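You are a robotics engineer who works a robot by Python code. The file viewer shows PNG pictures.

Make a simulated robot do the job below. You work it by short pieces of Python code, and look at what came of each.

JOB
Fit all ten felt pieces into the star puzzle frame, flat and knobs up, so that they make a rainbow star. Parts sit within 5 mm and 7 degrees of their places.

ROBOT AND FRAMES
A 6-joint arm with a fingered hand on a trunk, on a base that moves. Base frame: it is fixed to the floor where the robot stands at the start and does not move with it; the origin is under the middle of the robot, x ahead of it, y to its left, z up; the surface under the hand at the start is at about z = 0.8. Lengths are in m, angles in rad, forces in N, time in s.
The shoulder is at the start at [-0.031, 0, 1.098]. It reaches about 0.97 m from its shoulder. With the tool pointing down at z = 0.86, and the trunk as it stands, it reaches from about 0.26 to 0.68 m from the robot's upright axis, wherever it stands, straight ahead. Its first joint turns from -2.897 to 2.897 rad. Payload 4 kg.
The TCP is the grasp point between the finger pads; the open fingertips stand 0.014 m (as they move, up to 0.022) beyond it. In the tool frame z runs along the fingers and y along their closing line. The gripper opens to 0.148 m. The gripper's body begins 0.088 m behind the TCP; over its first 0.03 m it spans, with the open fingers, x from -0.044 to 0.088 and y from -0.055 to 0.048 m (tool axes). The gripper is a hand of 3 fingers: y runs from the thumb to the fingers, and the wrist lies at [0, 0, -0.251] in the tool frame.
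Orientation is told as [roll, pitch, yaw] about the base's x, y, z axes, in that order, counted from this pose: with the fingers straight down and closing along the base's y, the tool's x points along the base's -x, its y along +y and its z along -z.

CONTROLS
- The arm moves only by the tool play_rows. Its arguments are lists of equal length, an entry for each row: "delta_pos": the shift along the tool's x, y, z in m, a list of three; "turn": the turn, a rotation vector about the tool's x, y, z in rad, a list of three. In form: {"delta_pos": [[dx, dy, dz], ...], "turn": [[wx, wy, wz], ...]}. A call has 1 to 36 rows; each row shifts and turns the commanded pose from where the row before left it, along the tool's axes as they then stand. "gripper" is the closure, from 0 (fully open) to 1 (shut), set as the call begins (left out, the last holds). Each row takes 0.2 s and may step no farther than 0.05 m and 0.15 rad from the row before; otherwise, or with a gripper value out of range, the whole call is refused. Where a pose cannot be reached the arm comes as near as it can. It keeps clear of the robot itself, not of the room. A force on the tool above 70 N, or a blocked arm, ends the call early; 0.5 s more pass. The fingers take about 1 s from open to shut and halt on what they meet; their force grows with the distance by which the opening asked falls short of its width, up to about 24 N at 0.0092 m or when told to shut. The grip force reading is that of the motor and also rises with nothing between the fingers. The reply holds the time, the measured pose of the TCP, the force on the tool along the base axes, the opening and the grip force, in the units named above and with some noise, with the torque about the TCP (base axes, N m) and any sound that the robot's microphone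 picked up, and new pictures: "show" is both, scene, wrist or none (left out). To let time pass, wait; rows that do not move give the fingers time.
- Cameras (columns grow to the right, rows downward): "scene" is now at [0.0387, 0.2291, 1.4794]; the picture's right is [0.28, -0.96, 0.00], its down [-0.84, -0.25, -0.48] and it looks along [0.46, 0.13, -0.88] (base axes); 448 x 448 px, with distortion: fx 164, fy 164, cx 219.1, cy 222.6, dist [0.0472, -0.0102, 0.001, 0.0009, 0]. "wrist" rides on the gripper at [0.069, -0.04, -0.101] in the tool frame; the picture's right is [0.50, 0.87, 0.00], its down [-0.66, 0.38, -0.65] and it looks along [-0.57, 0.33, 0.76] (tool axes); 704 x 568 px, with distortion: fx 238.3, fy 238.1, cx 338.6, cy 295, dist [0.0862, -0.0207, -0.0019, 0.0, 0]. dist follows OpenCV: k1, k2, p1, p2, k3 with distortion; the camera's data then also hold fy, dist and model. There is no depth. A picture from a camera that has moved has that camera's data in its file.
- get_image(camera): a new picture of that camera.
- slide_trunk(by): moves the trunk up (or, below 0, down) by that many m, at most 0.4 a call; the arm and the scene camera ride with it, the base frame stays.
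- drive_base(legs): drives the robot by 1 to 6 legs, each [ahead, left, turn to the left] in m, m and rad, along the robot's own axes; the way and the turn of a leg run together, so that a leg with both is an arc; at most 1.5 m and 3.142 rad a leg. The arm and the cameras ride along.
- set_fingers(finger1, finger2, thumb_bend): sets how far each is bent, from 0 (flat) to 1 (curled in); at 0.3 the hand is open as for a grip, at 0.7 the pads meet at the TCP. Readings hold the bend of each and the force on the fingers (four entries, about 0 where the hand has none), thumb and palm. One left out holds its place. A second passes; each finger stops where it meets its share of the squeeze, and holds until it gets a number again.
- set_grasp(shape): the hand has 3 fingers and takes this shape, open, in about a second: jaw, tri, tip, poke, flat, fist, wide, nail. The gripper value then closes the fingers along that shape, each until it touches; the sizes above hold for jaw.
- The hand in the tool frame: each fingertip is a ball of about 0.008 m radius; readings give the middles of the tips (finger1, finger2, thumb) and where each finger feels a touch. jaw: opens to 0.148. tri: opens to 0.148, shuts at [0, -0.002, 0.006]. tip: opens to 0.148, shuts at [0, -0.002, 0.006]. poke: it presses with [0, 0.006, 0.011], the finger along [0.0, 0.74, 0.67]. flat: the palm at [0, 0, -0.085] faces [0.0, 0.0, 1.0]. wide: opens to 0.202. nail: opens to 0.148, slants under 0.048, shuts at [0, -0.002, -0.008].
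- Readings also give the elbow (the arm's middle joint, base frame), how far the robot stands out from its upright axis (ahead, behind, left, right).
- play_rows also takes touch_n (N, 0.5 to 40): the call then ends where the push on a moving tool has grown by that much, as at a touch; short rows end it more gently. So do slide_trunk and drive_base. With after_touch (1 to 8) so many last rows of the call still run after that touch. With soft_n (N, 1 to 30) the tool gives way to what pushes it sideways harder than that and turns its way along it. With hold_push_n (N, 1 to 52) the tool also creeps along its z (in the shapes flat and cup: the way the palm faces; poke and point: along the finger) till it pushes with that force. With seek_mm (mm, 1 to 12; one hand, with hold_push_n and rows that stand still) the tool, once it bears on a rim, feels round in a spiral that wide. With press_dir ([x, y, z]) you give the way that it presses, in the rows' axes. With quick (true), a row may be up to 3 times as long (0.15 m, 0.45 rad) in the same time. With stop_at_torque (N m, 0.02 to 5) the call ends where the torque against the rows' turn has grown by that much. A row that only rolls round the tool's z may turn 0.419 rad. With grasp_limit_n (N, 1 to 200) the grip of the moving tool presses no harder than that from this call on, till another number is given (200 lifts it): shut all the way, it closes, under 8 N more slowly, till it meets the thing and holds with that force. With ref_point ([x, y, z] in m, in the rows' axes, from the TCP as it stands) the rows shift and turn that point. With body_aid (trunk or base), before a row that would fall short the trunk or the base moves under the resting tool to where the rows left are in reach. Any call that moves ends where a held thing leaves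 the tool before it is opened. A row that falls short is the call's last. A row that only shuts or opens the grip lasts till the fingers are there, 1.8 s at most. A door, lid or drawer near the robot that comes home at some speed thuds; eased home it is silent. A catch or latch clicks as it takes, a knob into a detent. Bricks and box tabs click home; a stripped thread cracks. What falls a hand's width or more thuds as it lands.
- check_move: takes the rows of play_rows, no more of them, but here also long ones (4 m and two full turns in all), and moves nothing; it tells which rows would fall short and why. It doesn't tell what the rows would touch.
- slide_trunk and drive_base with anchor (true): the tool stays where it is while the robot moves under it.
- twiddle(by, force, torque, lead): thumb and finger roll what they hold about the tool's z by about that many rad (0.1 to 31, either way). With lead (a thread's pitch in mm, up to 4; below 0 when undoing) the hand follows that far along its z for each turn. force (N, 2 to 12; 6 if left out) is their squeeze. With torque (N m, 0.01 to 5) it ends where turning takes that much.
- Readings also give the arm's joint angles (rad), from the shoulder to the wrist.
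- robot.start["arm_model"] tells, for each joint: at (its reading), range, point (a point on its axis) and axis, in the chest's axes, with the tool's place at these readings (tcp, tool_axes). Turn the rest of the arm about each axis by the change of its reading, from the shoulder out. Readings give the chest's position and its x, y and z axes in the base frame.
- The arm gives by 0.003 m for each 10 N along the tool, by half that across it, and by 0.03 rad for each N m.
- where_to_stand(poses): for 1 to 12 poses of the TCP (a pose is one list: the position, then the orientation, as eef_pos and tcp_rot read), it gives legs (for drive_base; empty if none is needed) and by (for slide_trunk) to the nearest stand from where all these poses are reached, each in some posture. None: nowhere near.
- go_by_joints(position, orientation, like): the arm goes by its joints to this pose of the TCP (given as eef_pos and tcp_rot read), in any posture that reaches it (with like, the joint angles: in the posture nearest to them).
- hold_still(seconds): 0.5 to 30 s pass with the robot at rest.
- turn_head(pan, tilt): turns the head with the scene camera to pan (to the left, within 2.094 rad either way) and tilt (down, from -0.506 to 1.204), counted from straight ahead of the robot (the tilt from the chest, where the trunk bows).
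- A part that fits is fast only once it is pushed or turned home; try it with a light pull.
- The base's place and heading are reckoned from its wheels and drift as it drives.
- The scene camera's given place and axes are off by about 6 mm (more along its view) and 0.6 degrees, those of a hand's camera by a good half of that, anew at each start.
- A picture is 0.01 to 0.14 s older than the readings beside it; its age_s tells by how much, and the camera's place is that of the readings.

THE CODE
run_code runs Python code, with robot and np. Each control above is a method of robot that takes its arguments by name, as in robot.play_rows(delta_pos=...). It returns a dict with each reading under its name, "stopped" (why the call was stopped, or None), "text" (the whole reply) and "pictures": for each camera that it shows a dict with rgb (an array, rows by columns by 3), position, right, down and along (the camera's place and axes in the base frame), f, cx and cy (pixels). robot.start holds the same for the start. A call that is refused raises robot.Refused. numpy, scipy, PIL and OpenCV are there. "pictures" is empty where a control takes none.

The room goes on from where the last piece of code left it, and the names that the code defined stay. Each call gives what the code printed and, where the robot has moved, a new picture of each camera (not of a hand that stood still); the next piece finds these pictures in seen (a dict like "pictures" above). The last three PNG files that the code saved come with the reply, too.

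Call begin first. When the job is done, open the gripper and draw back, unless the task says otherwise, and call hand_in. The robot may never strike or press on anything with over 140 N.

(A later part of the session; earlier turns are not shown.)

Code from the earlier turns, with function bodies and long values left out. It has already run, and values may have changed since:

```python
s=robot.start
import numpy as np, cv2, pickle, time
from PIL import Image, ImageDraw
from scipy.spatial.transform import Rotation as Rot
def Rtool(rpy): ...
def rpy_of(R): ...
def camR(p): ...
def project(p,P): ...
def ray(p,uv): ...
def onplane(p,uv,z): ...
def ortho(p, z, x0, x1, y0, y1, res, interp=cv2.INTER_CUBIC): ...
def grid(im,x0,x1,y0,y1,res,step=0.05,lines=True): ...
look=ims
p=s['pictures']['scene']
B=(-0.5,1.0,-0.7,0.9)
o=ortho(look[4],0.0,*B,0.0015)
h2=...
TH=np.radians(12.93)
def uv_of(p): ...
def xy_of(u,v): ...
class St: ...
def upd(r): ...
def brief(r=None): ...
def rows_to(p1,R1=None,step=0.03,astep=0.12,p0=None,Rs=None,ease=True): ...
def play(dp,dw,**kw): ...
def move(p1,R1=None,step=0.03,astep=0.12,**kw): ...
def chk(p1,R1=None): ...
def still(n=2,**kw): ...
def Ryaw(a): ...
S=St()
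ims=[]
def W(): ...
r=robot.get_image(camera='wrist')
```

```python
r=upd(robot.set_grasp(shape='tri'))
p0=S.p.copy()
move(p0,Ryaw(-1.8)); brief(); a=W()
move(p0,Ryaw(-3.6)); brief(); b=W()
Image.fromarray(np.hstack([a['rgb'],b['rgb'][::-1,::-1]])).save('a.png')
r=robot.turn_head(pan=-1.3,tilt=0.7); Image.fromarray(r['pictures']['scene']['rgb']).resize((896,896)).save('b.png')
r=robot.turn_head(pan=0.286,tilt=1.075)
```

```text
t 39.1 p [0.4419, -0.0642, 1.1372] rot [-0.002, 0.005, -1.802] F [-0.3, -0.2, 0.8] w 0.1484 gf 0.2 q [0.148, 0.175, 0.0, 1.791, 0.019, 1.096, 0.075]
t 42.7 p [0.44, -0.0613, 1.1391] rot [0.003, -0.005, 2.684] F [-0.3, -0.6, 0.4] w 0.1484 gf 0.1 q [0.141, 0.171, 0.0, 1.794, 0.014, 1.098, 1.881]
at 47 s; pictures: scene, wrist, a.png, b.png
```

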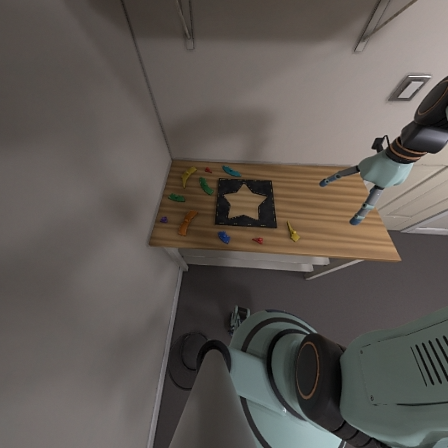

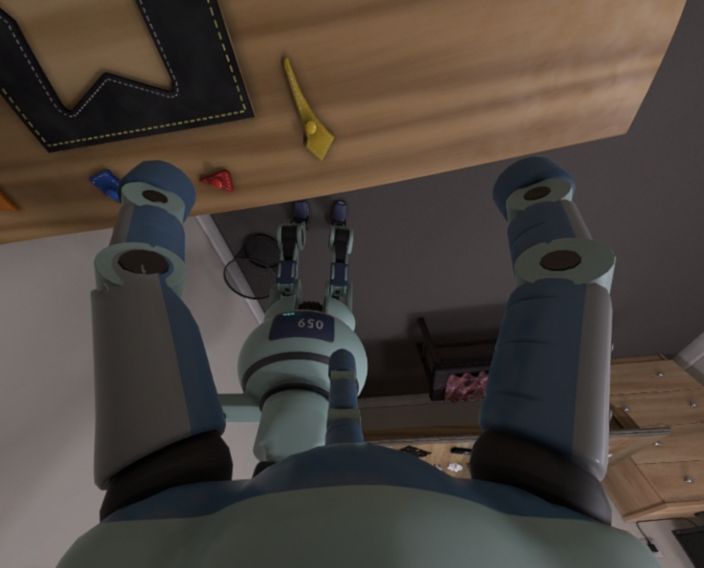

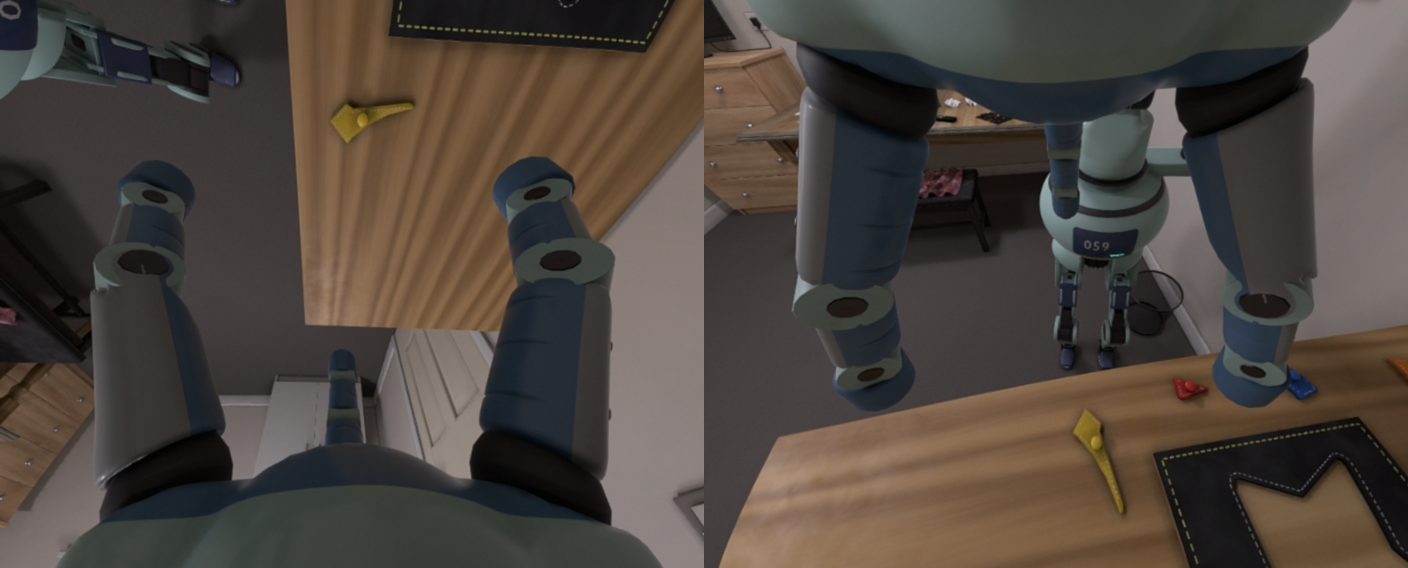

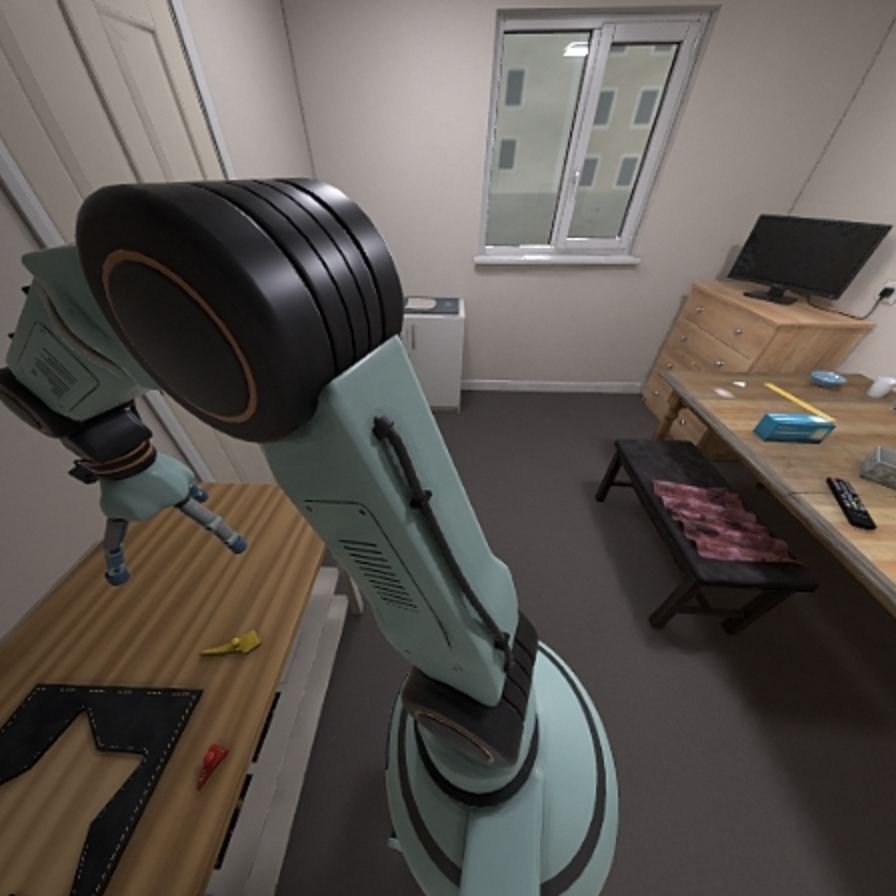

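```python
def path(poses,step=0.03,astep=0.12,**kw):
    dp=[];dw=[];p=S.p;R=S.R
    for p1,R1 in poses:
        a,b=rows_to(p1,R1,step,astep,p0=p,Rs=R,ease=False); dp+=a;dw+=b;p=np.array(p1,float);R=R1
    return play(dp,dw,**kw)
angs=np.linspace(-0.14,-1.65,7)[1:]
r=path([([0.5*np.cos(a),0.5*np.sin(a),1.08],Ryaw(-3.6+(a+0.14))) for a in angs],step=0.04)
print(r['text']); side=W()
# side view on the plane y=0
def vplane(p,y,x0,x1,z0,z1,res):
    xs=x0+(np.arange(int((x1-x0)/res))+.5)*res; zs=z1-(np.arange(int((z1-z0)/res))+.5)*res
    Z,X=np.meshgrid(zs,xs,indexing='ij'); uv=np.nan_to_num(project(p,np.stack([X,np.full_like(X,y),Z],-1)),nan=-100).astype(np.float32)
    I=Image.fromarray(cv2.remap(np.ascontiguousarray(p['rgb']),uv[...,0],uv[...,1],cv2.INTER_CUBIC)); d=ImageDraw.Draw(I,'RGBA')
    for x in np.arange(x0,x1,0.1): d.line([((x-x0)/res,0),((x-x0)/res,I.height)],fill=(255,255,255,80)); d.text(((x-x0)/res+2,2),'%.1f'%x)
    for z in np.arange(z0,z1,0.1): d.line([(0,(z1-z)/res),(I.width,(z1-z)/res)],fill=(255,255,255,80)); d.text((2,(z1-z)/res-10),'%.1f'%z)
    return I
vplane(side,0,-0.4,0.6,0,1.2,0.0012).save('a.png')
```

```text
time: 52.1
eef_pos: [-0.0416, -0.5008, 1.0762]
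tcp_rot: [-0.01, -0.003, 1.178]
force: [-0.1, 0.6, -0.1]
ft_torque: [0.01, 0.0, 0.02]
grip_width: 0.1484
grasp_force: 0.0
shape: tri
bend: [0.3, 0.3, 0.3]
finger forces: [0.1, 0.1, 0.0, 0.0, 0.1, 0.0]
fingertips: [[0.0714, 0.0406, 0.0061], [-0.0707, 0.0417, 0.0056], [-0.0003, -0.0824, 0.0062]]
joint angles: [1.663, 0.44, 0.0, 1.721, 0.11, 0.993, 1.812]
elbow: [-0.0005, -0.1946, 1.4859]
joints allow a turn about the tool's z of: [1.047, -4.712]
trunk travel left (down, up): [-0.31, 0.007]
robot x, y, heading: [-0.0004, -0.0014, -0.001]
stands out: [0.26, 0.26, 0.353, 0.608]
chest position: [-0.0407, 0.0005, 1.1633]
chest axes: [[0.9965, 0.0001, -0.0837], [-0.0001, 1.0, 0.0001], [0.0837, -0.0001, 0.9965]]
head pan, tilt: [0.286, 1.073]
at 52 s; pictures: scene, wrist, a.png
```

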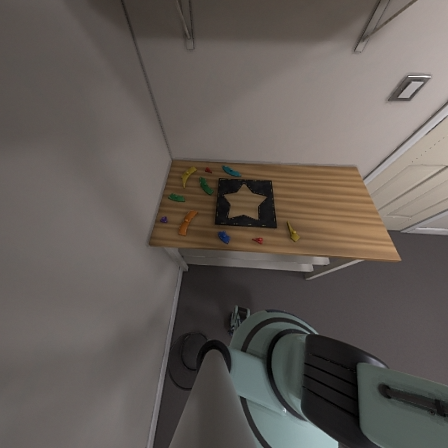

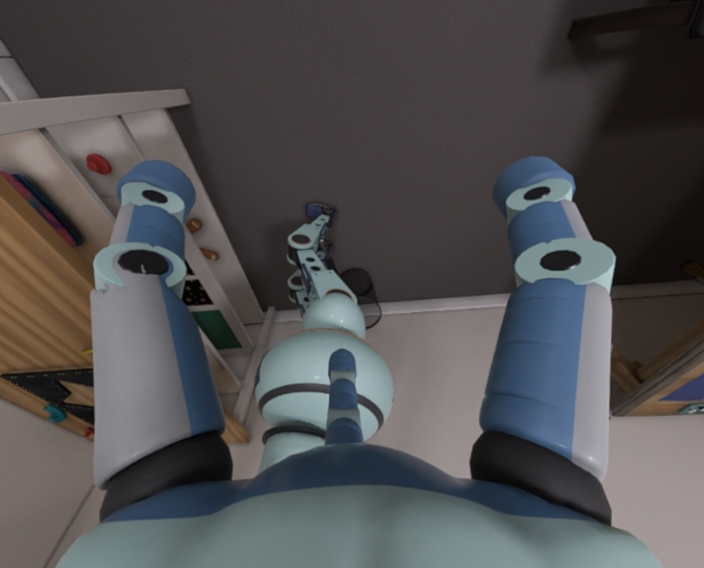

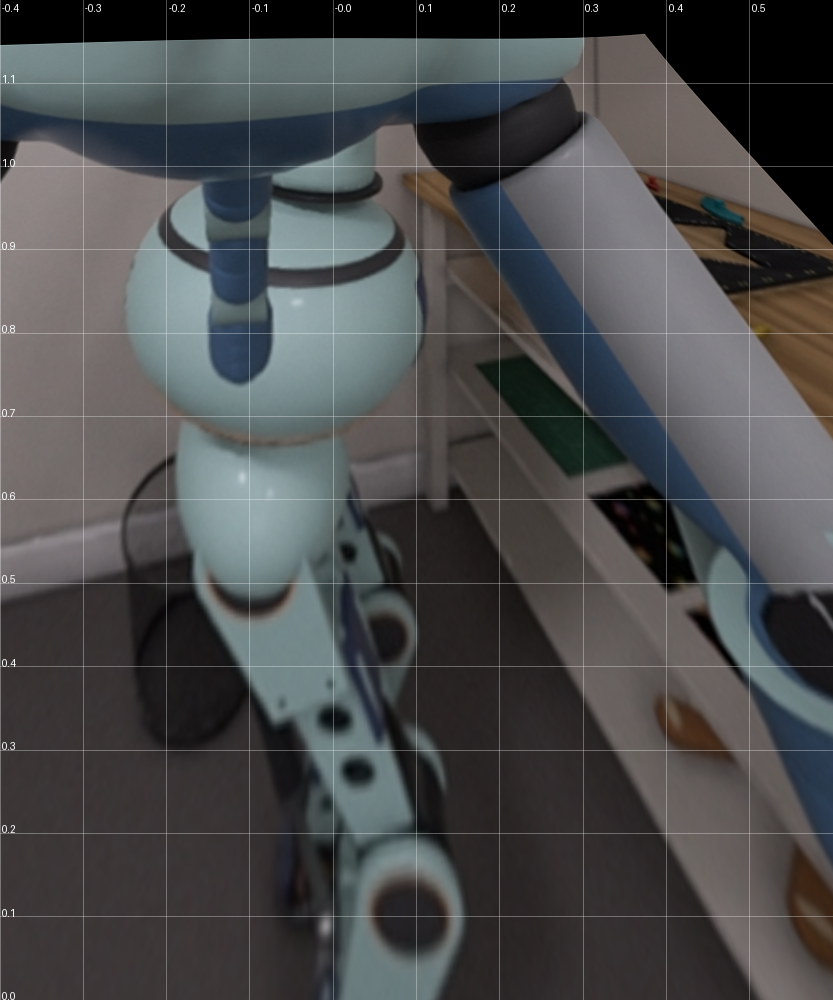

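```python
angs=np.linspace(-1.65,-0.14,7)[1:]
r=path([([0.5*np.cos(a),0.5*np.sin(a),1.05],Ryaw(-3.6+(a+0.14)+ (i+1)*0.3)) for i,a in enumerate(angs)],step=0.04); brief()
print(chk([0.44,-0.04,0.90],Ryaw(-0.5)))
move([0.44,-0.04,0.90],Ryaw(-0.5)); still(); brief(); a=W()
def crop(p,P,half=60,k=6):
    u,v=project(p,P); u=int(round(u));v=int(round(v))
    return np.array(Image.fromarray(p['rgb']).crop((u-half,v-half,u+half,v+half)).resize((2*half*k,2*half*k),Image.BICUBIC))
move([0.39,-0.03,0.85],Ryaw(-0.5)); still(); brief(); b=W()
Image.fromarray(np.hstack([crop(a,[0.47,-0.02,0.81]),crop(b,[0.47,-0.02,0.81])])).save('a.png')
```

```text
t 58.7 p [0.4972, -0.0691, 1.0485] rot [-0.003, 0.0, -1.804] F [0.1, 0.8, 0.5] w 0.1484 gf 0.1 q [0.138, 0.414, 0.0, 1.703, 0.012, 0.944, 0.089]
every row is in reach
fingertips at the last pose, as now bent (base frame): [[0.398, 0.03, 0.894], [0.523, -0.038, 0.894], [0.401, -0.112, 0.894]]
t 62.1 p [0.4404, -0.0406, 0.9004] rot [0.0, 0.005, -0.502] F [-0.6, -0.1, -0.3] w 0.1484 gf 0.1 q [0.091, 0.567, 0.0, 1.997, 0.017, 0.499, -1.175]
t 64.1 p [0.3898, -0.0279, 0.8502] rot [-0.002, -0.011, -0.502] F [0.7, -0.3, 0.2] w 0.1484 gf 0.1 q [0.07, 0.616, 0.0, 2.169, 0.005, 0.265, -1.143]
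at 64 s; pictures: scene, wrist, a.png
```

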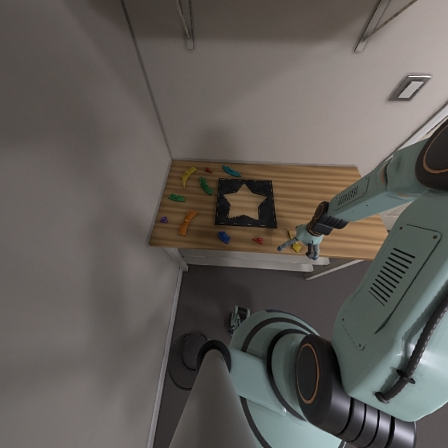

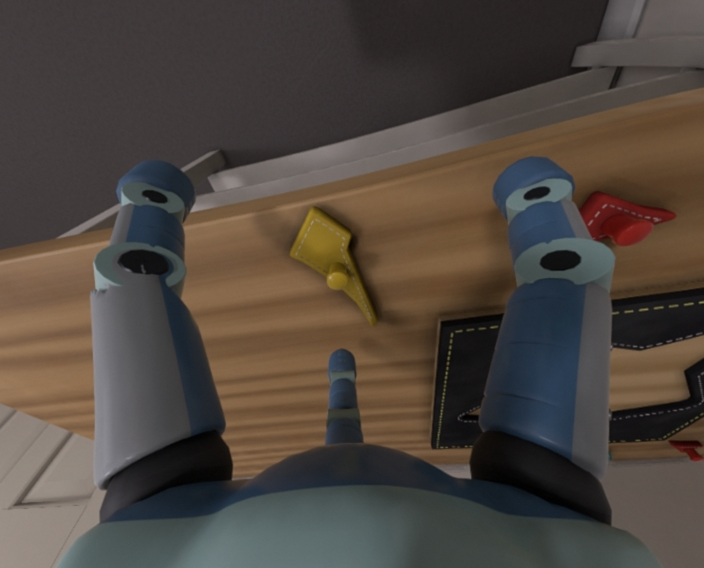

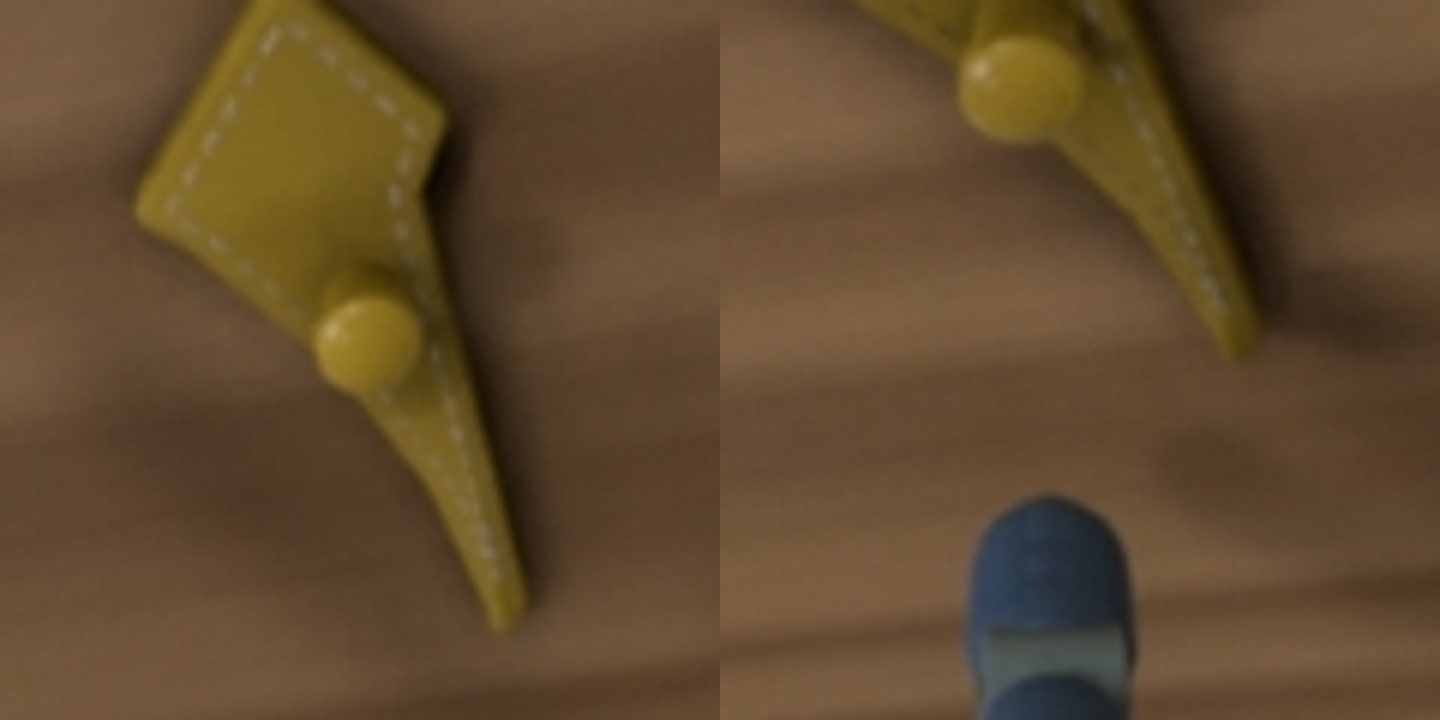

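```python
def tri(obs):
    A=np.zeros((3,3));bb=np.zeros(3)
    for p,uv in obs:
        d=ray(p,uv);M=np.eye(3)-np.outer(d,d);A+=M;bb+=M@np.array(p['position'])
    P=np.linalg.solve(A,bb); return P,[np.round(project(p,P)-uv,1).tolist() for p,uv in obs]
def cuv(p,P,xy,half=60,k=6):
    c=np.round(project(p,P)); return c-half+(np.array(xy)+.5)/k-.5
P0=[0.47,-0.02,0.81]
print('cap',tri([(a,cuv(a,P0,(368,343))),(b,cuv(b,P0,(301,88)))]))
print('tip',tri([(a,cuv(a,P0,(503,628))),(b,cuv(b,P0,(520,357)))]))
Image.fromarray(b['rgb'][170:340,270:704]).resize((434*3,170*3),Image.BICUBIC).save('a.png')
def enh(x,g=0.5): return (255*(x/255.)**g).astype(np.uint8)
Image.fromarray(np.hstack([cv2.resize(enh(look[3]['rgb'][270:370,150:250]),(600,600),interpolation=cv2.INTER_CUBIC),cv2.resize(enh(side['rgb'][250:350,300:400]),(600,600),interpolation=cv2.INTER_CUBIC)])).save('b.png')
Image.fromarray(np.hstack([cv2.resize(enh(look[0]['rgb'][320:420,125:225]),(600,600),interpolation=cv2.INTER_CUBIC),cv2.resize(enh(look[4]['rgb'][280:380,140:240]),(600,600),interpolation=cv2.INTER_CUBIC)])).save('c.png')
```

```text
cap (array([ 0.52297342, -0.01706506,  0.68819585]), [[-8.5, -6.1], [8.5, 6.1]])
tip (array([0.6530362 , 0.04775345, 0.6461715 ]), [[-2.9, -1.0], [2.9, 1.1]])
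at 64 s; pictures: a.png, b.png, c.png
```

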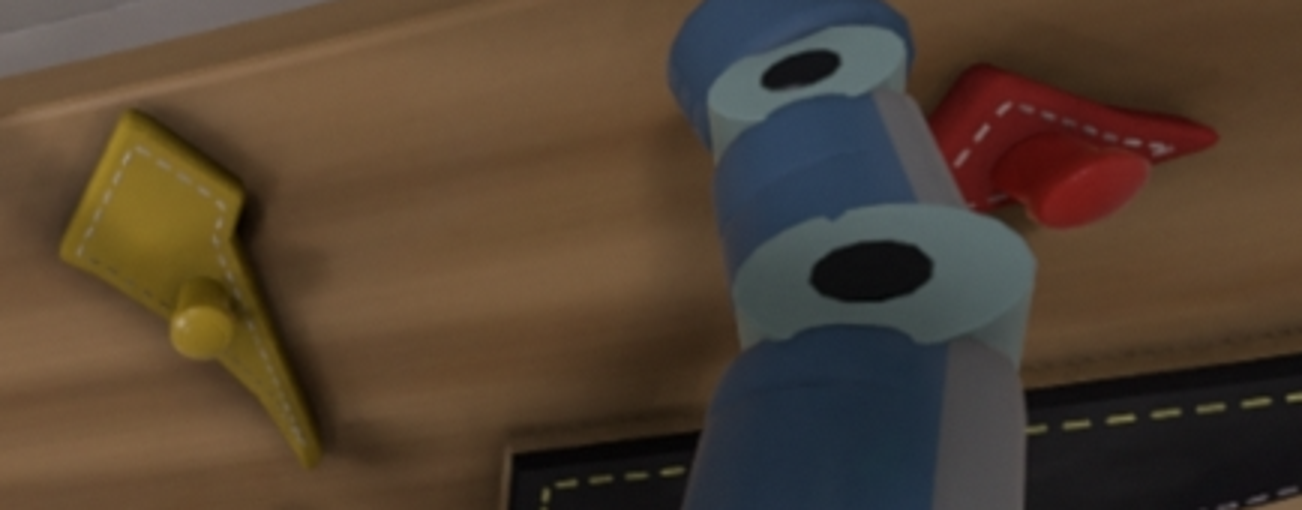

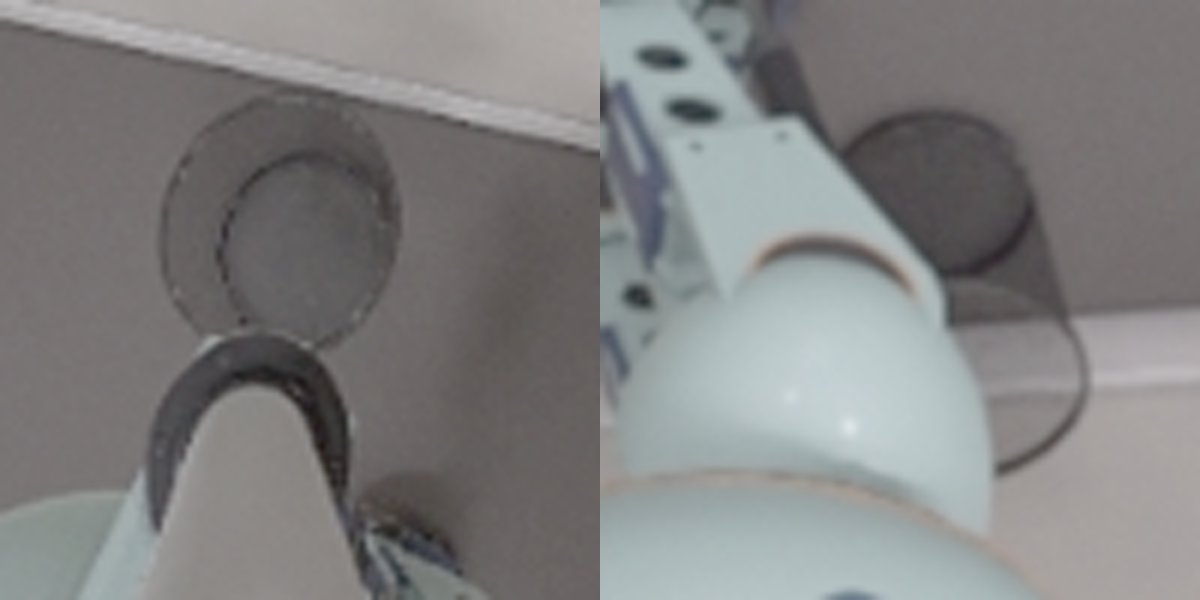

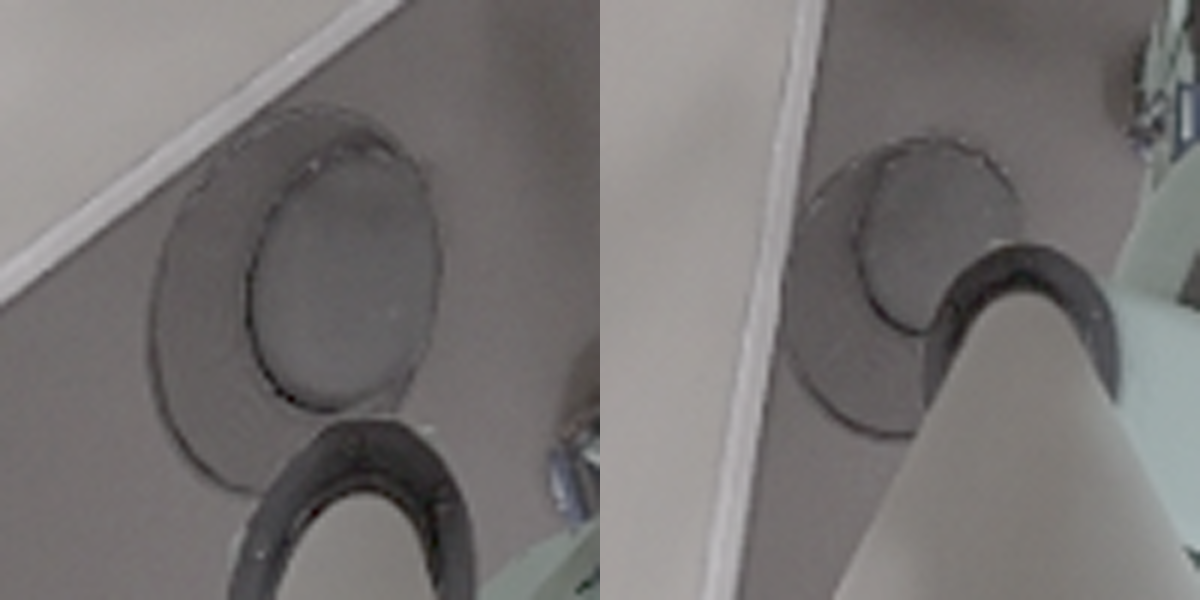

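```python
print(a['position'],a['along'],b['position'],b['along'],seen['wrist']['position'],a['age_s'],b['age_s'])
B=(0.3,0.6,-0.12,0.2)
ims=[np.array(grid(ortho(p,0.8,*B,0.0007),*B,0.0007)) for p in (s['pictures']['wrist'],a,b)]
Image.fromarray(np.hstack(ims)).save('a.png')
```

```text
[ 0.3639 -0.0437  1.001 ] [ 0.6491  0.0158 -0.7605] [ 0.3107 -0.0301  0.9505] [ 0.6573  0.0113 -0.7535] [ 0.3107 -0.0301  0.9505] 0.03 0.04
at 64 s; pictures: a.png
```

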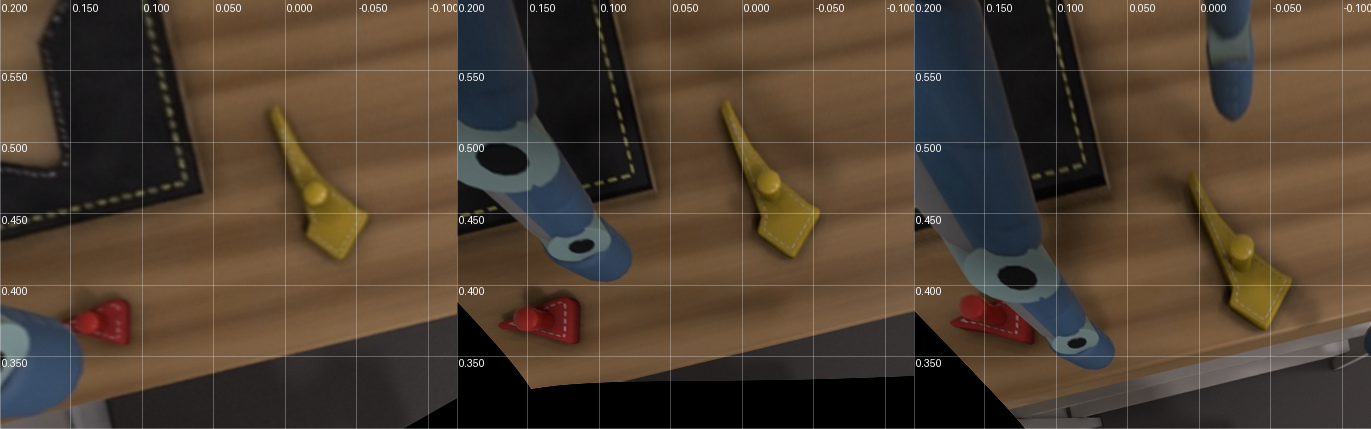

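```python
print(S.r['text'])
move(S.p+[0,0,0.06],step=0.015); still(); brief(); c=W()
move([0.44,-0.04,0.93],Ryaw(-0.5),step=0.02); still(); brief(); d=W()
ims=[np.array(grid(ortho(p,0.8,*B,0.0007),*B,0.0007)) for p in (b,c,d)]
Image.fromarray(np.hstack(ims)).save('a.png')
```

```text
time: 64.1
eef_pos: [0.3898, -0.0279, 0.8502]
tcp_rot: [-0.002, -0.011, -0.502]
force: [0.7, -0.3, 0.2]
mean force: [-0.04, 0.05, 0.18]
ft_torque: [0.0, 0.0, 0.01]
grip_width: 0.1484
grasp_force: 0.1
shape: tri
bend: [0.3, 0.3, 0.3]
finger forces: [0.1, 0.1, 0.1, 0.1, 0.0, 0.0]
fingertips: [[0.0714, 0.0406, 0.0061], [-0.0707, 0.0417, 0.0056], [-0.0003, -0.0824, 0.0062]]
joint angles: [0.07, 0.616, 0.0, 2.169, 0.005, 0.265, -1.143]
elbow: [0.258, -0.0167, 1.4225]
joints allow a turn about the tool's z of: [4.189, -1.745]
trunk travel left (down, up): [-0.31, 0.007]
robot x, y, heading: [-0.0004, -0.0014, -0.001]
stands out: [0.482, 0.26, 0.353, 0.26]
chest position: [-0.0407, 0.0006, 1.1633]
chest axes: [[0.9965, 0.0, -0.0837], [0.0, 1.0, 0.0], [0.0837, 0.0, 0.9965]]
head pan, tilt: [0.286, 1.073]
t 66.2 p [0.3917, -0.0293, 0.9081] rot [-0.002, -0.011, -0.502] F [0.3, 0.9, -0.3] w 0.1484 gf 0.2 q [0.072, 0.466, 0.0, 2.178, 0.003, 0.407, -1.145]
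t 68.1 p [0.4387, -0.0417, 0.9313] rot [-0.002, 0.006, -0.5] F [0.5, -0.1, 0.2] w 0.1484 gf 0.0 q [0.091, 0.497, 0.0, 2.002, 0.016, 0.564, -1.173]
at 68 s; pictures: scene, wrist, a.png
```

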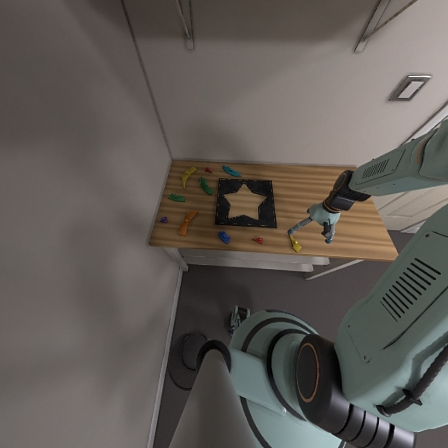

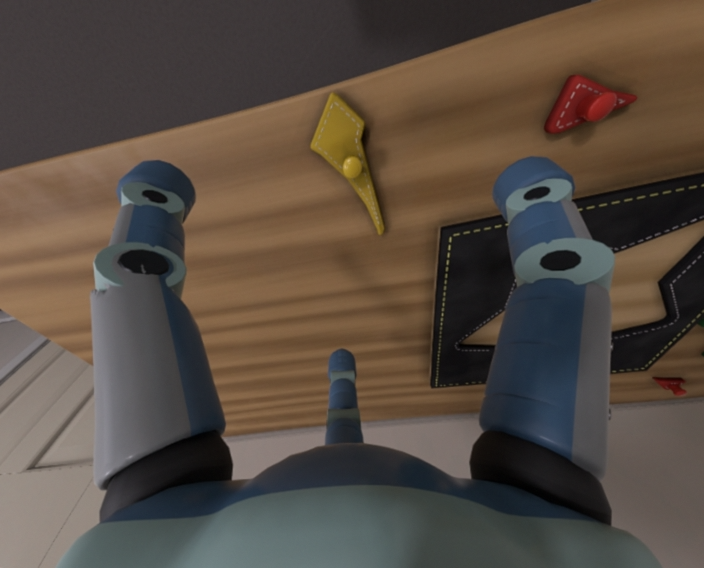

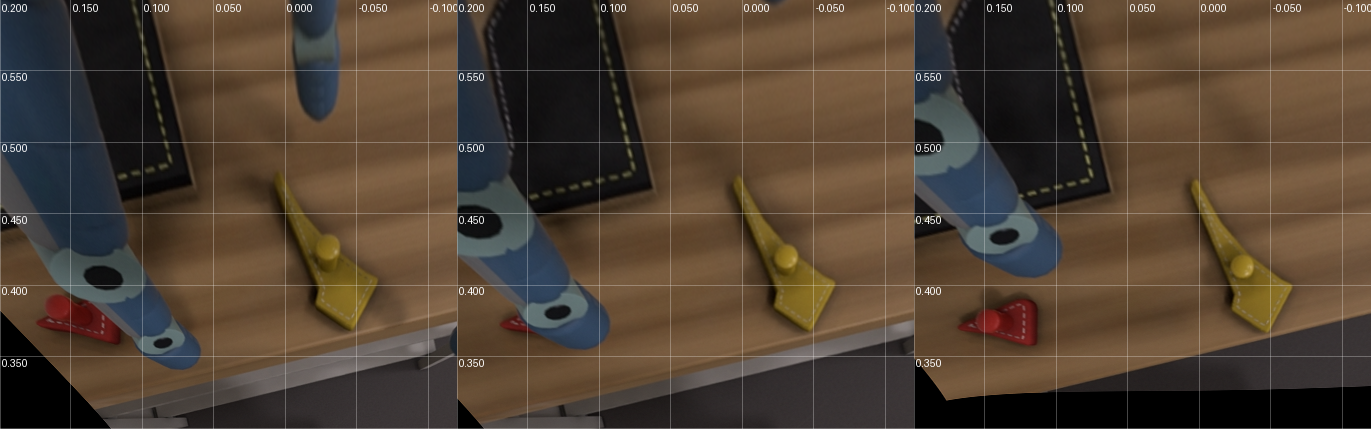

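```python
P0=[0.415,-0.02,0.805]
Image.fromarray(np.hstack([crop(p,P0,75,3) for p in (b,c,d)])).save('a.png')
for p in (b,c,d): print(np.round(project(p,P0))-75)
# bin: bottom ring and rim centres
def sc(x,y,u0,v0): return np.array([u0+(x+.5)/6-.5,v0+(y+.5)/6-.5])
print('bottom',onplane(look[3],sc(305,243,150,270),0.005),onplane(side,sc(335,193,300,250),0.005))
print('rim',tri([(look[3],sc(282,225,150,270)),(side,sc(355,380,300,250))]))
for h in (0.25,0.3): print([onplane(look[3],sc(x,y,150,270),h).round(3) for x,y in [(160,225),(402,215),(290,92)]])
# shelf front-left corner and right corner
print('shelf L',tri([(look[5],np.array([80+180/3,80+337/3])),(look[1],np.array([508-448,216]))]))
p=look[5]
for nm,uv in [('L',(80+180/3,80+337/3)),('R',(80+1057/3,80+345/3)),('brkt',(80+355/3,80+422/3)),('back',(80+360/3,80+343/3))]:
    dd=ray(p,np.array(uv)); o=np.array(p['position']); n=np.array([np.cos(TH),np.sin(TH),0])
    for u in (0.7,0.93): P=o+dd*(u-o@n)/(dd@n); print(nm,u,uv_of(P).round(3),P[2].round(3))
```

```text
[275. 197.]
[274. 158.]
[289.  96.]
bottom [-0.24418721  0.33005276  0.005     ] [-0.23895858  0.29755203  0.005     ]
rim (array([-0.24812956,  0.32570079,  0.2472984 ]), [[-0.4, -0.2], [-0.6, -0.1]])
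[array([-0.368,  0.27 ,  0.25 ]), array([-0.128,  0.39 ,  0.25 ]), array([-0.304,  0.452,  0.25 ])]
[array([-0.355,  0.271,  0.3  ]), array([-0.125,  0.385,  0.3  ]), array([-0.294,  0.444,  0.3  ])]
shelf L (array([0.56666016, 0.68093755, 1.47648291]), [[-0.2, -0.4], [0.2, 0.4]])
L 0.7 [0.7   0.534] 1.476
L 0.93 [0.93 0.66] 1.447
R 0.7 [ 0.7   -0.417] 1.471
R 0.93 [ 0.93  -0.669] 1.441
brkt 0.7 [0.7   0.328] 1.374
brkt 0.93 [0.93  0.373] 1.305
back 0.7 [0.7   0.318] 1.471
back 0.93 [0.93  0.359] 1.441
at 68 s; pictures: a.png
```

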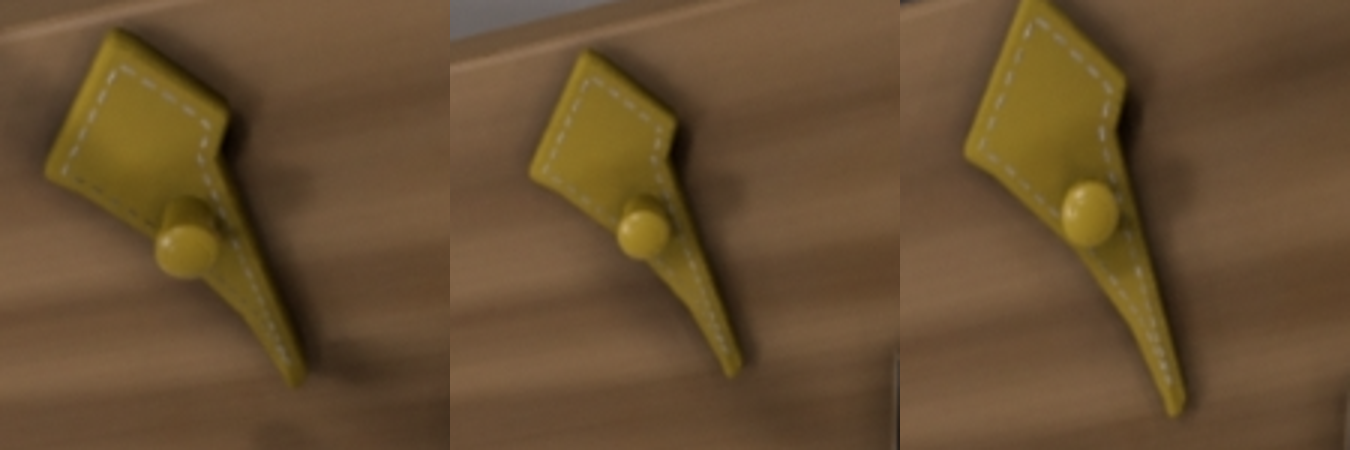

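```python
print('cap',tri([(b,np.array([275+188/3,197+251/3])),(c,np.array([274+194/3,158+233/3])),(d,np.array([289+190/3,96+213/3]))]))
move([0.45,0.0,1.02],Ryaw(-0.5)); brief()
def drive(leg,**kw):
    t0=S.r['time']; r=upd(robot.drive_base(legs=[leg],**kw)); b_=r['robot x, y, heading']
    print(leg,'dt %.1f'%(r['time']-t0),'base',b_,'uv',uv_of(b_).round(3),'tcp',r['eef_pos'],r['stands out'])
    return r
r=drive([0,-0.12,0]); print(r['text'])
r=drive([-0.06,0,0]); r=drive([0.06,0,0]); r=drive([0.06,0,0])
```

```text
cap (array([ 0.40774958, -0.02996395,  0.82431051]), [[-1.3, -0.4], [0.0, 0.3], [1.1, -0.0]])
t 69.8 p [0.4527, 0.0017, 1.0206] rot [-0.002, 0.006, -0.5] F [0.7, 0.1, -0.1] w 0.1484 gf 0.0 q [-0.003, 0.344, 0.0, 1.922, 0.0, 0.796, -1.066]
[0, -0.12, 0] dt 2.0 base [0.0029, -0.1235, -0.001] uv [-0.025 -0.121] tcp [0.4495, -0.1167, 1.02] [0.543, 0.26, 0.353, 0.26]
time: 71.8
eef_pos: [0.4495, -0.1167, 1.02]
tcp_rot: [-0.001, 0.006, -0.5]
force: [-0.5, -0.6, -0.8]
ft_torque: [-0.02, 0.0, -0.04]
grip_width: 0.1484
grasp_force: 0.0
shape: tri
bend: [0.3, 0.3, 0.3]
finger forces: [0.0, 0.0, 0.0, 0.0, 0.0, 0.0]
fingertips: [[0.0714, 0.0406, 0.0061], [-0.0707, 0.0417, 0.0056], [-0.0003, -0.0824, 0.0062]]
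joint angles: [-0.003, 0.346, 0.0, 1.922, 0.002, 0.796, -1.068]
elbow: [0.1806, -0.1175, 1.4849]
trunk travel left (down, up): [-0.309, 0.008]
robot x, y, heading: [0.0029, -0.1235, -0.001]
stands out: [0.543, 0.26, 0.353, 0.26]
chest position: [-0.0402, -0.1187, 1.164]
chest axes: [[0.9965, 0.0009, -0.0837], [-0.0009, 1.0, 0.0004], [0.0837, -0.0004, 0.9965]]
head pan, tilt: [0.286, 1.073]
[-0.06, 0, 0] dt 1.3 base [-0.0583, -0.1225, -0.001] uv [-0.084 -0.106] tcp [0.3909, -0.1169, 1.0207] [0.542, 0.26, 0.353, 0.26]
[0.06, 0, 0] dt 1.3 base [0.0006, -0.118, -0.002] uv [-0.026 -0.115] tcp [0.4539, -0.1174, 1.0197] [0.544, 0.26, 0.353, 0.26]
[0.06, 0, 0] dt 1.3 base [0.0614, -0.1198, -0.0] uv [ 0.033 -0.131] tcp [0.5116, -0.1168, 1.0186] [0.544, 0.26, 0.353, 0.26]
at 76 s; pictures: scene, wrist
```

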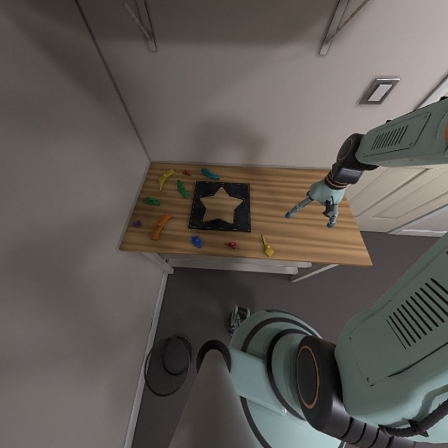

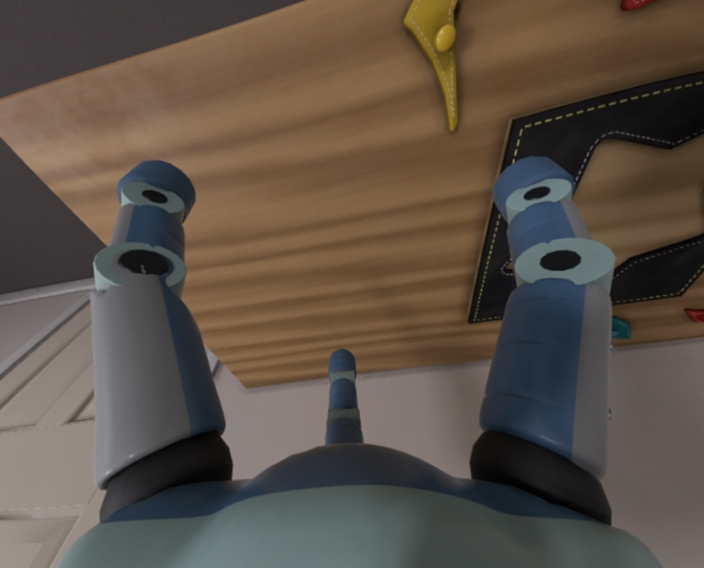

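```python
r=drive([0,0,0.226]); 
r=drive([0.03,0,0]); r=drive([0.03,0,0]); r=drive([0.03,0,0])
```

```text
[0, 0, 0.226] dt 1.4 base [0.0593, -0.1211, 0.218] uv [ 0.031 -0.131] tcp [0.4996, -0.02, 1.0202] [0.543, 0.26, 0.353, 0.26]
[0.03, 0, 0] dt 1.4 base [0.0871, -0.1128, 0.217] uv [ 0.06  -0.129] tcp [0.5272, -0.0131, 1.0217] [0.542, 0.26, 0.353, 0.26]
[0.03, 0, 0] dt 1.4 base [0.1161, -0.1066, 0.218] uv [ 0.089 -0.13 ] tcp [0.5568, -0.0075, 1.0193] [0.542, 0.26, 0.353, 0.26]
[0.03, 0, 0] dt 1.5 base [0.1429, -0.1, 0.218] uv [ 0.117 -0.129] tcp [0.5839, -0.0013, 1.0195] [0.542, 0.26, 0.353, 0.26]
at 81 s; pictures: scene, wrist
```

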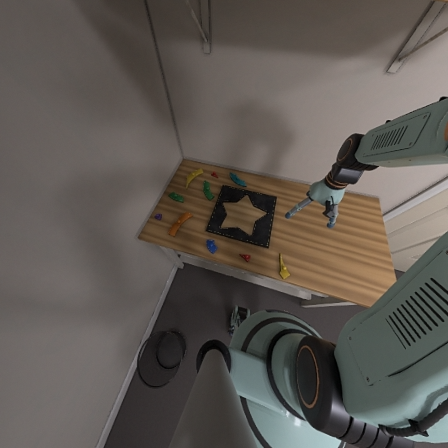

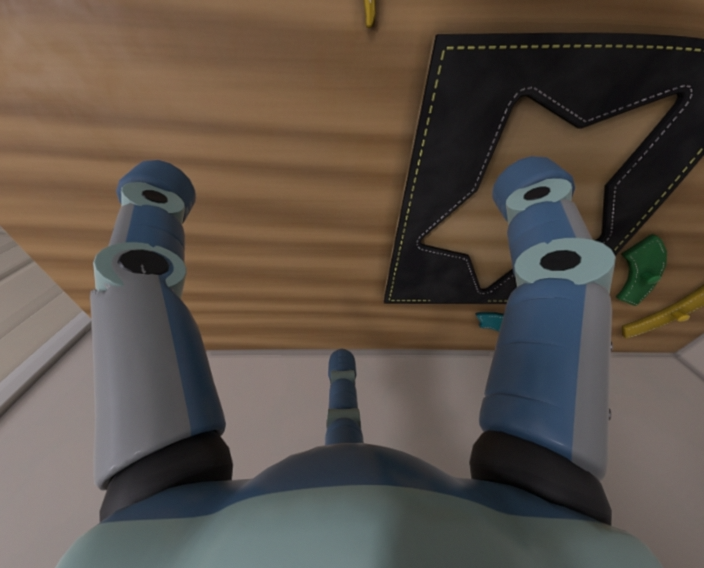

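```python
r=drive([0.012,0.205,0.0])
r=robot.turn_head(pan=0.1,tilt=1.1); p=r['pictures']['scene']; upd(r)
B=(-0.45,0.7,-0.4,0.8)
I=grid(enh(ortho(p,0.25,*B,0.0015),0.7),*B,0.0015,0.1); dr=ImageDraw.Draw(I)
bx,by,_=r['robot x, y, heading']
def px(x,y,B,res): return ((B[3]-y)/res-.5,(B[1]-x)/res-.5)
dr.line([px(bx+0.26*np.cos(t),by+0.26*np.sin(t),B,0.0015) for t in np.linspace(0,6.3,60)],fill=(255,0,0))
I.save('a.png')
```

```text
[0.012, 0.205, 0.0] dt 2.5 base [0.115, 0.0994, 0.213] uv [0.134 0.071] tcp [0.5536, 0.1969, 1.0201] [0.543, 0.26, 0.352, 0.26]
at 85 s; pictures: scene, wrist, a.png
```

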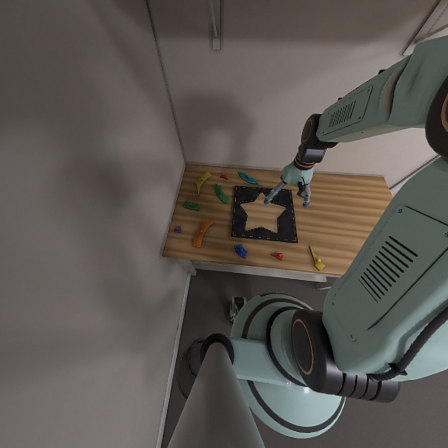

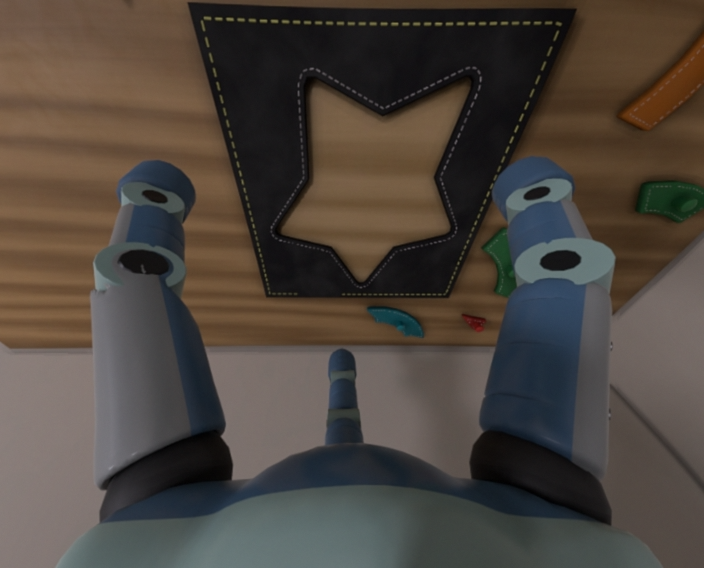

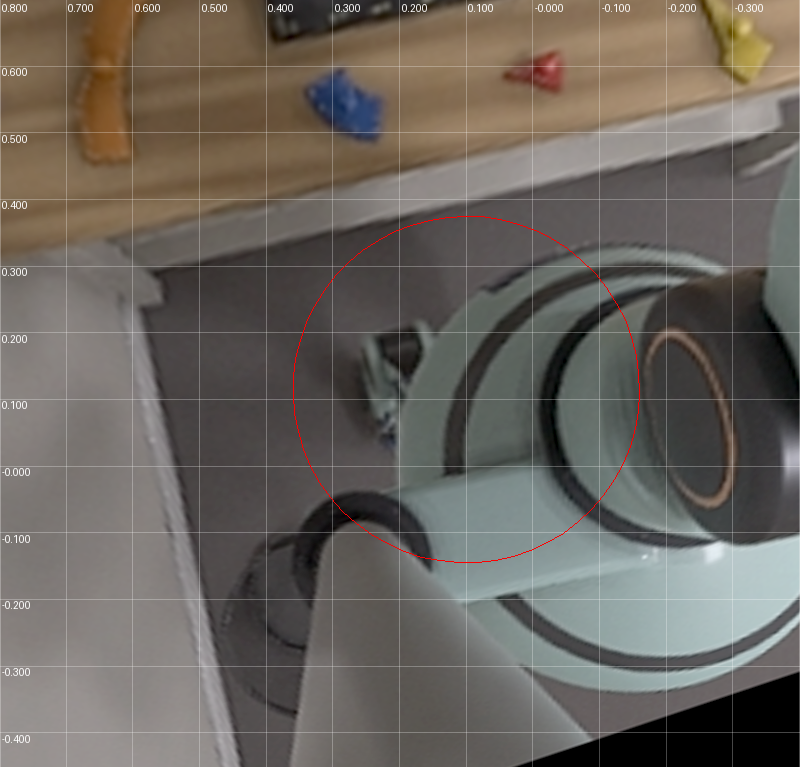

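```python
h3=r'''
AZ0=np.radians(29.9)
def PU(u,v,z): return np.r_[xy_of(u,v),z]
def Raz(az,tilt=0.,tdir=None):
    # az: camera's viewing azimuth in room frame (deg); tilt (deg): fingers lean toward room azimuth tdir (default: back toward the camera)
    a=np.radians(az)+TH; R=Ryaw(a-AZ0)
    t=a+np.pi if tdir is None else np.radians(tdir)+TH
    ax=np.array([np.sin(t),-np.cos(t),0])
    return Rot.from_rotvec(ax*np.radians(tilt)).as_matrix()@R
def split(R):
    z=R[:,2]; ax=np.cross([0,0,-1.],z); sn=np.linalg.norm(ax)
    w=ax/sn*np.arctan2(sn,-z[2]) if sn>1e-9 else np.zeros(3)
    Ry=Rot.from_rotvec(-w).as_matrix()@R
    return rpy_of(Ry)[2],w
def join(yaw,w): return Rot.from_rotvec(w).as_matrix()@Ryaw(yaw)
def armdir(p):
    b=S.r['robot x, y, heading']; return np.arctan2(p[1]-b[1],p[0]-b[0])
def cur_yaw():
    y,w=split(S.R); q=S.r['joint angles']; est=S.r['robot x, y, heading'][2]-1.574-q[6]-q[0]-q[4]*np.cos(q[5])
    return y+2*np.pi*np.round((est-y)/(2*np.pi))
def pick_yaw(y,p):
    mid=armdir(p)-1.574
    return y+2*np.pi*np.round((mid-y)/(2*np.pi))
def plan(p1,R1,step=0.03,astep=0.14,ease=True):
    p0=S.p;p1=np.array(p1,float); y0=cur_yaw(); _,w0=split(S.R); y1,w1=split(R1); y1=pick_yaw(y1,p1)
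    n=max(1,int(np.ceil(max(np.linalg.norm(p1-p0)/step,np.hypot(y1-y0,np.linalg.norm(w1-w0))/astep))))
    ws=np.ones(n)
    if ease and n>=2: ws=np.r_[0.35,0.65,np.ones(n-2),0.65,0.35]
    ts=np.cumsum(ws)/ws.sum(); dp=[];dw=[];Rc=S.R;pc=p0;poses=[]
    for t in ts:
        p=p0+(p1-p0)*t; R=join(y0+(y1-y0)*t,w0+(w1-w0)*t)
        dp.append((Rc.T@(p-pc)).tolist()); dw.append(Rot.from_matrix(Rc.T@R).as_rotvec().tolist()); Rc=R;pc=p;poses.append((p,R))
    return dp,dw,poses
UW,VW=0.92,0.565
def wallgap(p,R):
    tips=np.array(S.r['fingertips']); pts=[(t,0.014) for t in tips]
    for t in tips:
        e=np.r_[t[:2]/max(1e-6,np.linalg.norm(t[:2])),0]; pts.append((e*max(0.05,0.5*np.linalg.norm(t[:2])+0.025)+[0,0,-0.04],0.014))
    pts+=[([0,0,-0.11],0.056),([0.069,-0.04,-0.11],0.03),([0,0,-0.17],0.06),([0,0,-0.251],0.065)]
    g=[]
    for t,r in pts:
        u,v=uv_of(p+R@np.array(t)); g.append((UW-u-r,VW-v-r))
    return np.min(g,0)
def goto(p1,R1=None,step=0.03,astep=0.14,gap=0.012,check=True,**kw):
    R1=S.R if R1 is None else R1
    dp,dw,poses=plan(p1,R1,step,astep)
    g=np.min([wallgap(*x) for x in poses],0)
    if g.min()<gap: raise RuntimeError('wall gap %s'%g)
    if check and len(dp)<=36:
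        t=robot.check_move(delta_pos=dp,turn=dw)['text']
        if not t.startswith('every row'): raise RuntimeError(t)
    return play(dp,dw,**kw)
def W():
    p=robot.get_image(camera='wrist')['pictures']['wrist']; p['tcp']=S.p.copy(); p['Rt']=S.R.copy(); p['shape']=S.r['shape']; p['tips']=S.r['fingertips']; return p
'''
open('h3.py','w').write(h3); exec(h3)
upd(robot.set_grasp(shape='wide'))
V=[]
cu,cv_=0.621,0.114
for az,z,tilt,off in [(0,0.97,0,0.0),(50,0.95,0,0.0),(100,0.97,0,0.0),(100,0.93,20,-0.05),(0,0.93,20,-0.06),(-60,0.95,0,0),(-110,0.93,20,-0.05),(-170,0.97,0,0.0),(-220,0.92,0,0.0)]:
    a_=np.radians(az)
    try:
        goto(PU(cu+off*np.cos(a_),cv_+off*np.sin(a_),z),Raz(az,tilt)); still(); V.append(W()); brief()
    except RuntimeError as e: print(az,e)
pp=[W() for i in range(6)]
print(np.std([p['position'] for p in pp],0),np.std([p['along'] for p in pp],0))
def sheet(ims,n,sc=1.):
    ims=[cv2.resize(i,None,fx=sc,fy=sc,interpolation=cv2.INTER_AREA) if sc!=1 else i for i in ims]
    while len(ims)%n: ims.append(np.zeros_like(ims[0]))
    return Image.fromarray(np.vstack([np.hstack(ims[i:i+n]) for i in range(0,len(ims),n)]))
sheet([v['rgb'] for v in V],3,0.62).save('a.png')
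```

```text
t 87.7 p [0.5796, 0.2489, 0.9715] rot [0.002, 0.0, -0.294] F [0.8, 0.0, -0.8] w 0.2013 gf 0.1 q [-0.093, 0.506, 0.0, 1.813, -0.01, 0.738, -0.96]
t 90.2 p [0.5797, 0.2513, 0.9496] rot [0.002, 0.003, 0.569] F [-0.6, 0.0, 1.0] w 0.2013 gf 0.1 q [-0.094, 0.546, 0.0, 1.817, -0.009, 0.696, -1.824]
t 92.9 p [0.5804, 0.2498, 0.9689] rot [-0.006, 0.002, 1.451] F [0.1, -0.2, -0.2] w 0.2013 gf 0.1 q [-0.096, 0.508, 0.0, 1.819, -0.019, 0.728, -2.695]
t 95.0 p [0.5993, 0.2059, 0.93] rot [-0.179, 0.297, 1.422] F [-0.7, -0.1, 0.5] w 0.2013 gf 0.0 q [-0.168, 0.609, 0.0, 1.833, -0.581, 0.698, -2.173]
t 98.9 p [0.5213, 0.2355, 0.9301] rot [-0.182, 0.298, -0.317] F [-0.2, 0.0, 0.1] w 0.2013 gf 0.0 q [-0.089, 0.658, 0.0, 1.726, 0.019, 1.021, -0.986]
t 101.8 p [0.5779, 0.2504, 0.9495] rot [-0.001, 0.005, -1.35] F [0.2, -0.2, -0.6] w 0.2013 gf 0.0 q [-0.093, 0.543, 0.0, 1.824, -0.007, 0.693, 0.093]
t 104.6 p [0.5866, 0.2991, 0.9295] rot [-0.18, 0.295, -2.241] F [0.7, 0.4, -0.1] w 0.2013 gf 0.1 q [-0.028, 0.592, 0.0, 1.871, 0.628, 0.564, 0.356]
t 107.5 p [0.5797, 0.2493, 0.971] rot [0.0, 0.004, 3.022] F [-0.7, -0.9, -0.7] w 0.2013 gf 0.0 q [-0.094, 0.508, 0.0, 1.812, -0.014, 0.737, 2.011]
t 110.1 p [0.5812, 0.2504, 0.9187] rot [0.001, -0.002, 2.148] F [0.1, -0.2, 0.7] w 0.2013 gf 0.0 q [-0.094, 0.606, 0.0, 1.824, -0.014, 0.632, 2.887]
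[0.00000000e+00 2.77555756e-17 0.00000000e+00] [0.00000000e+00 0.00000000e+00 1.11022302e-16]
at 110 s; pictures: scene, wrist, a.png
```

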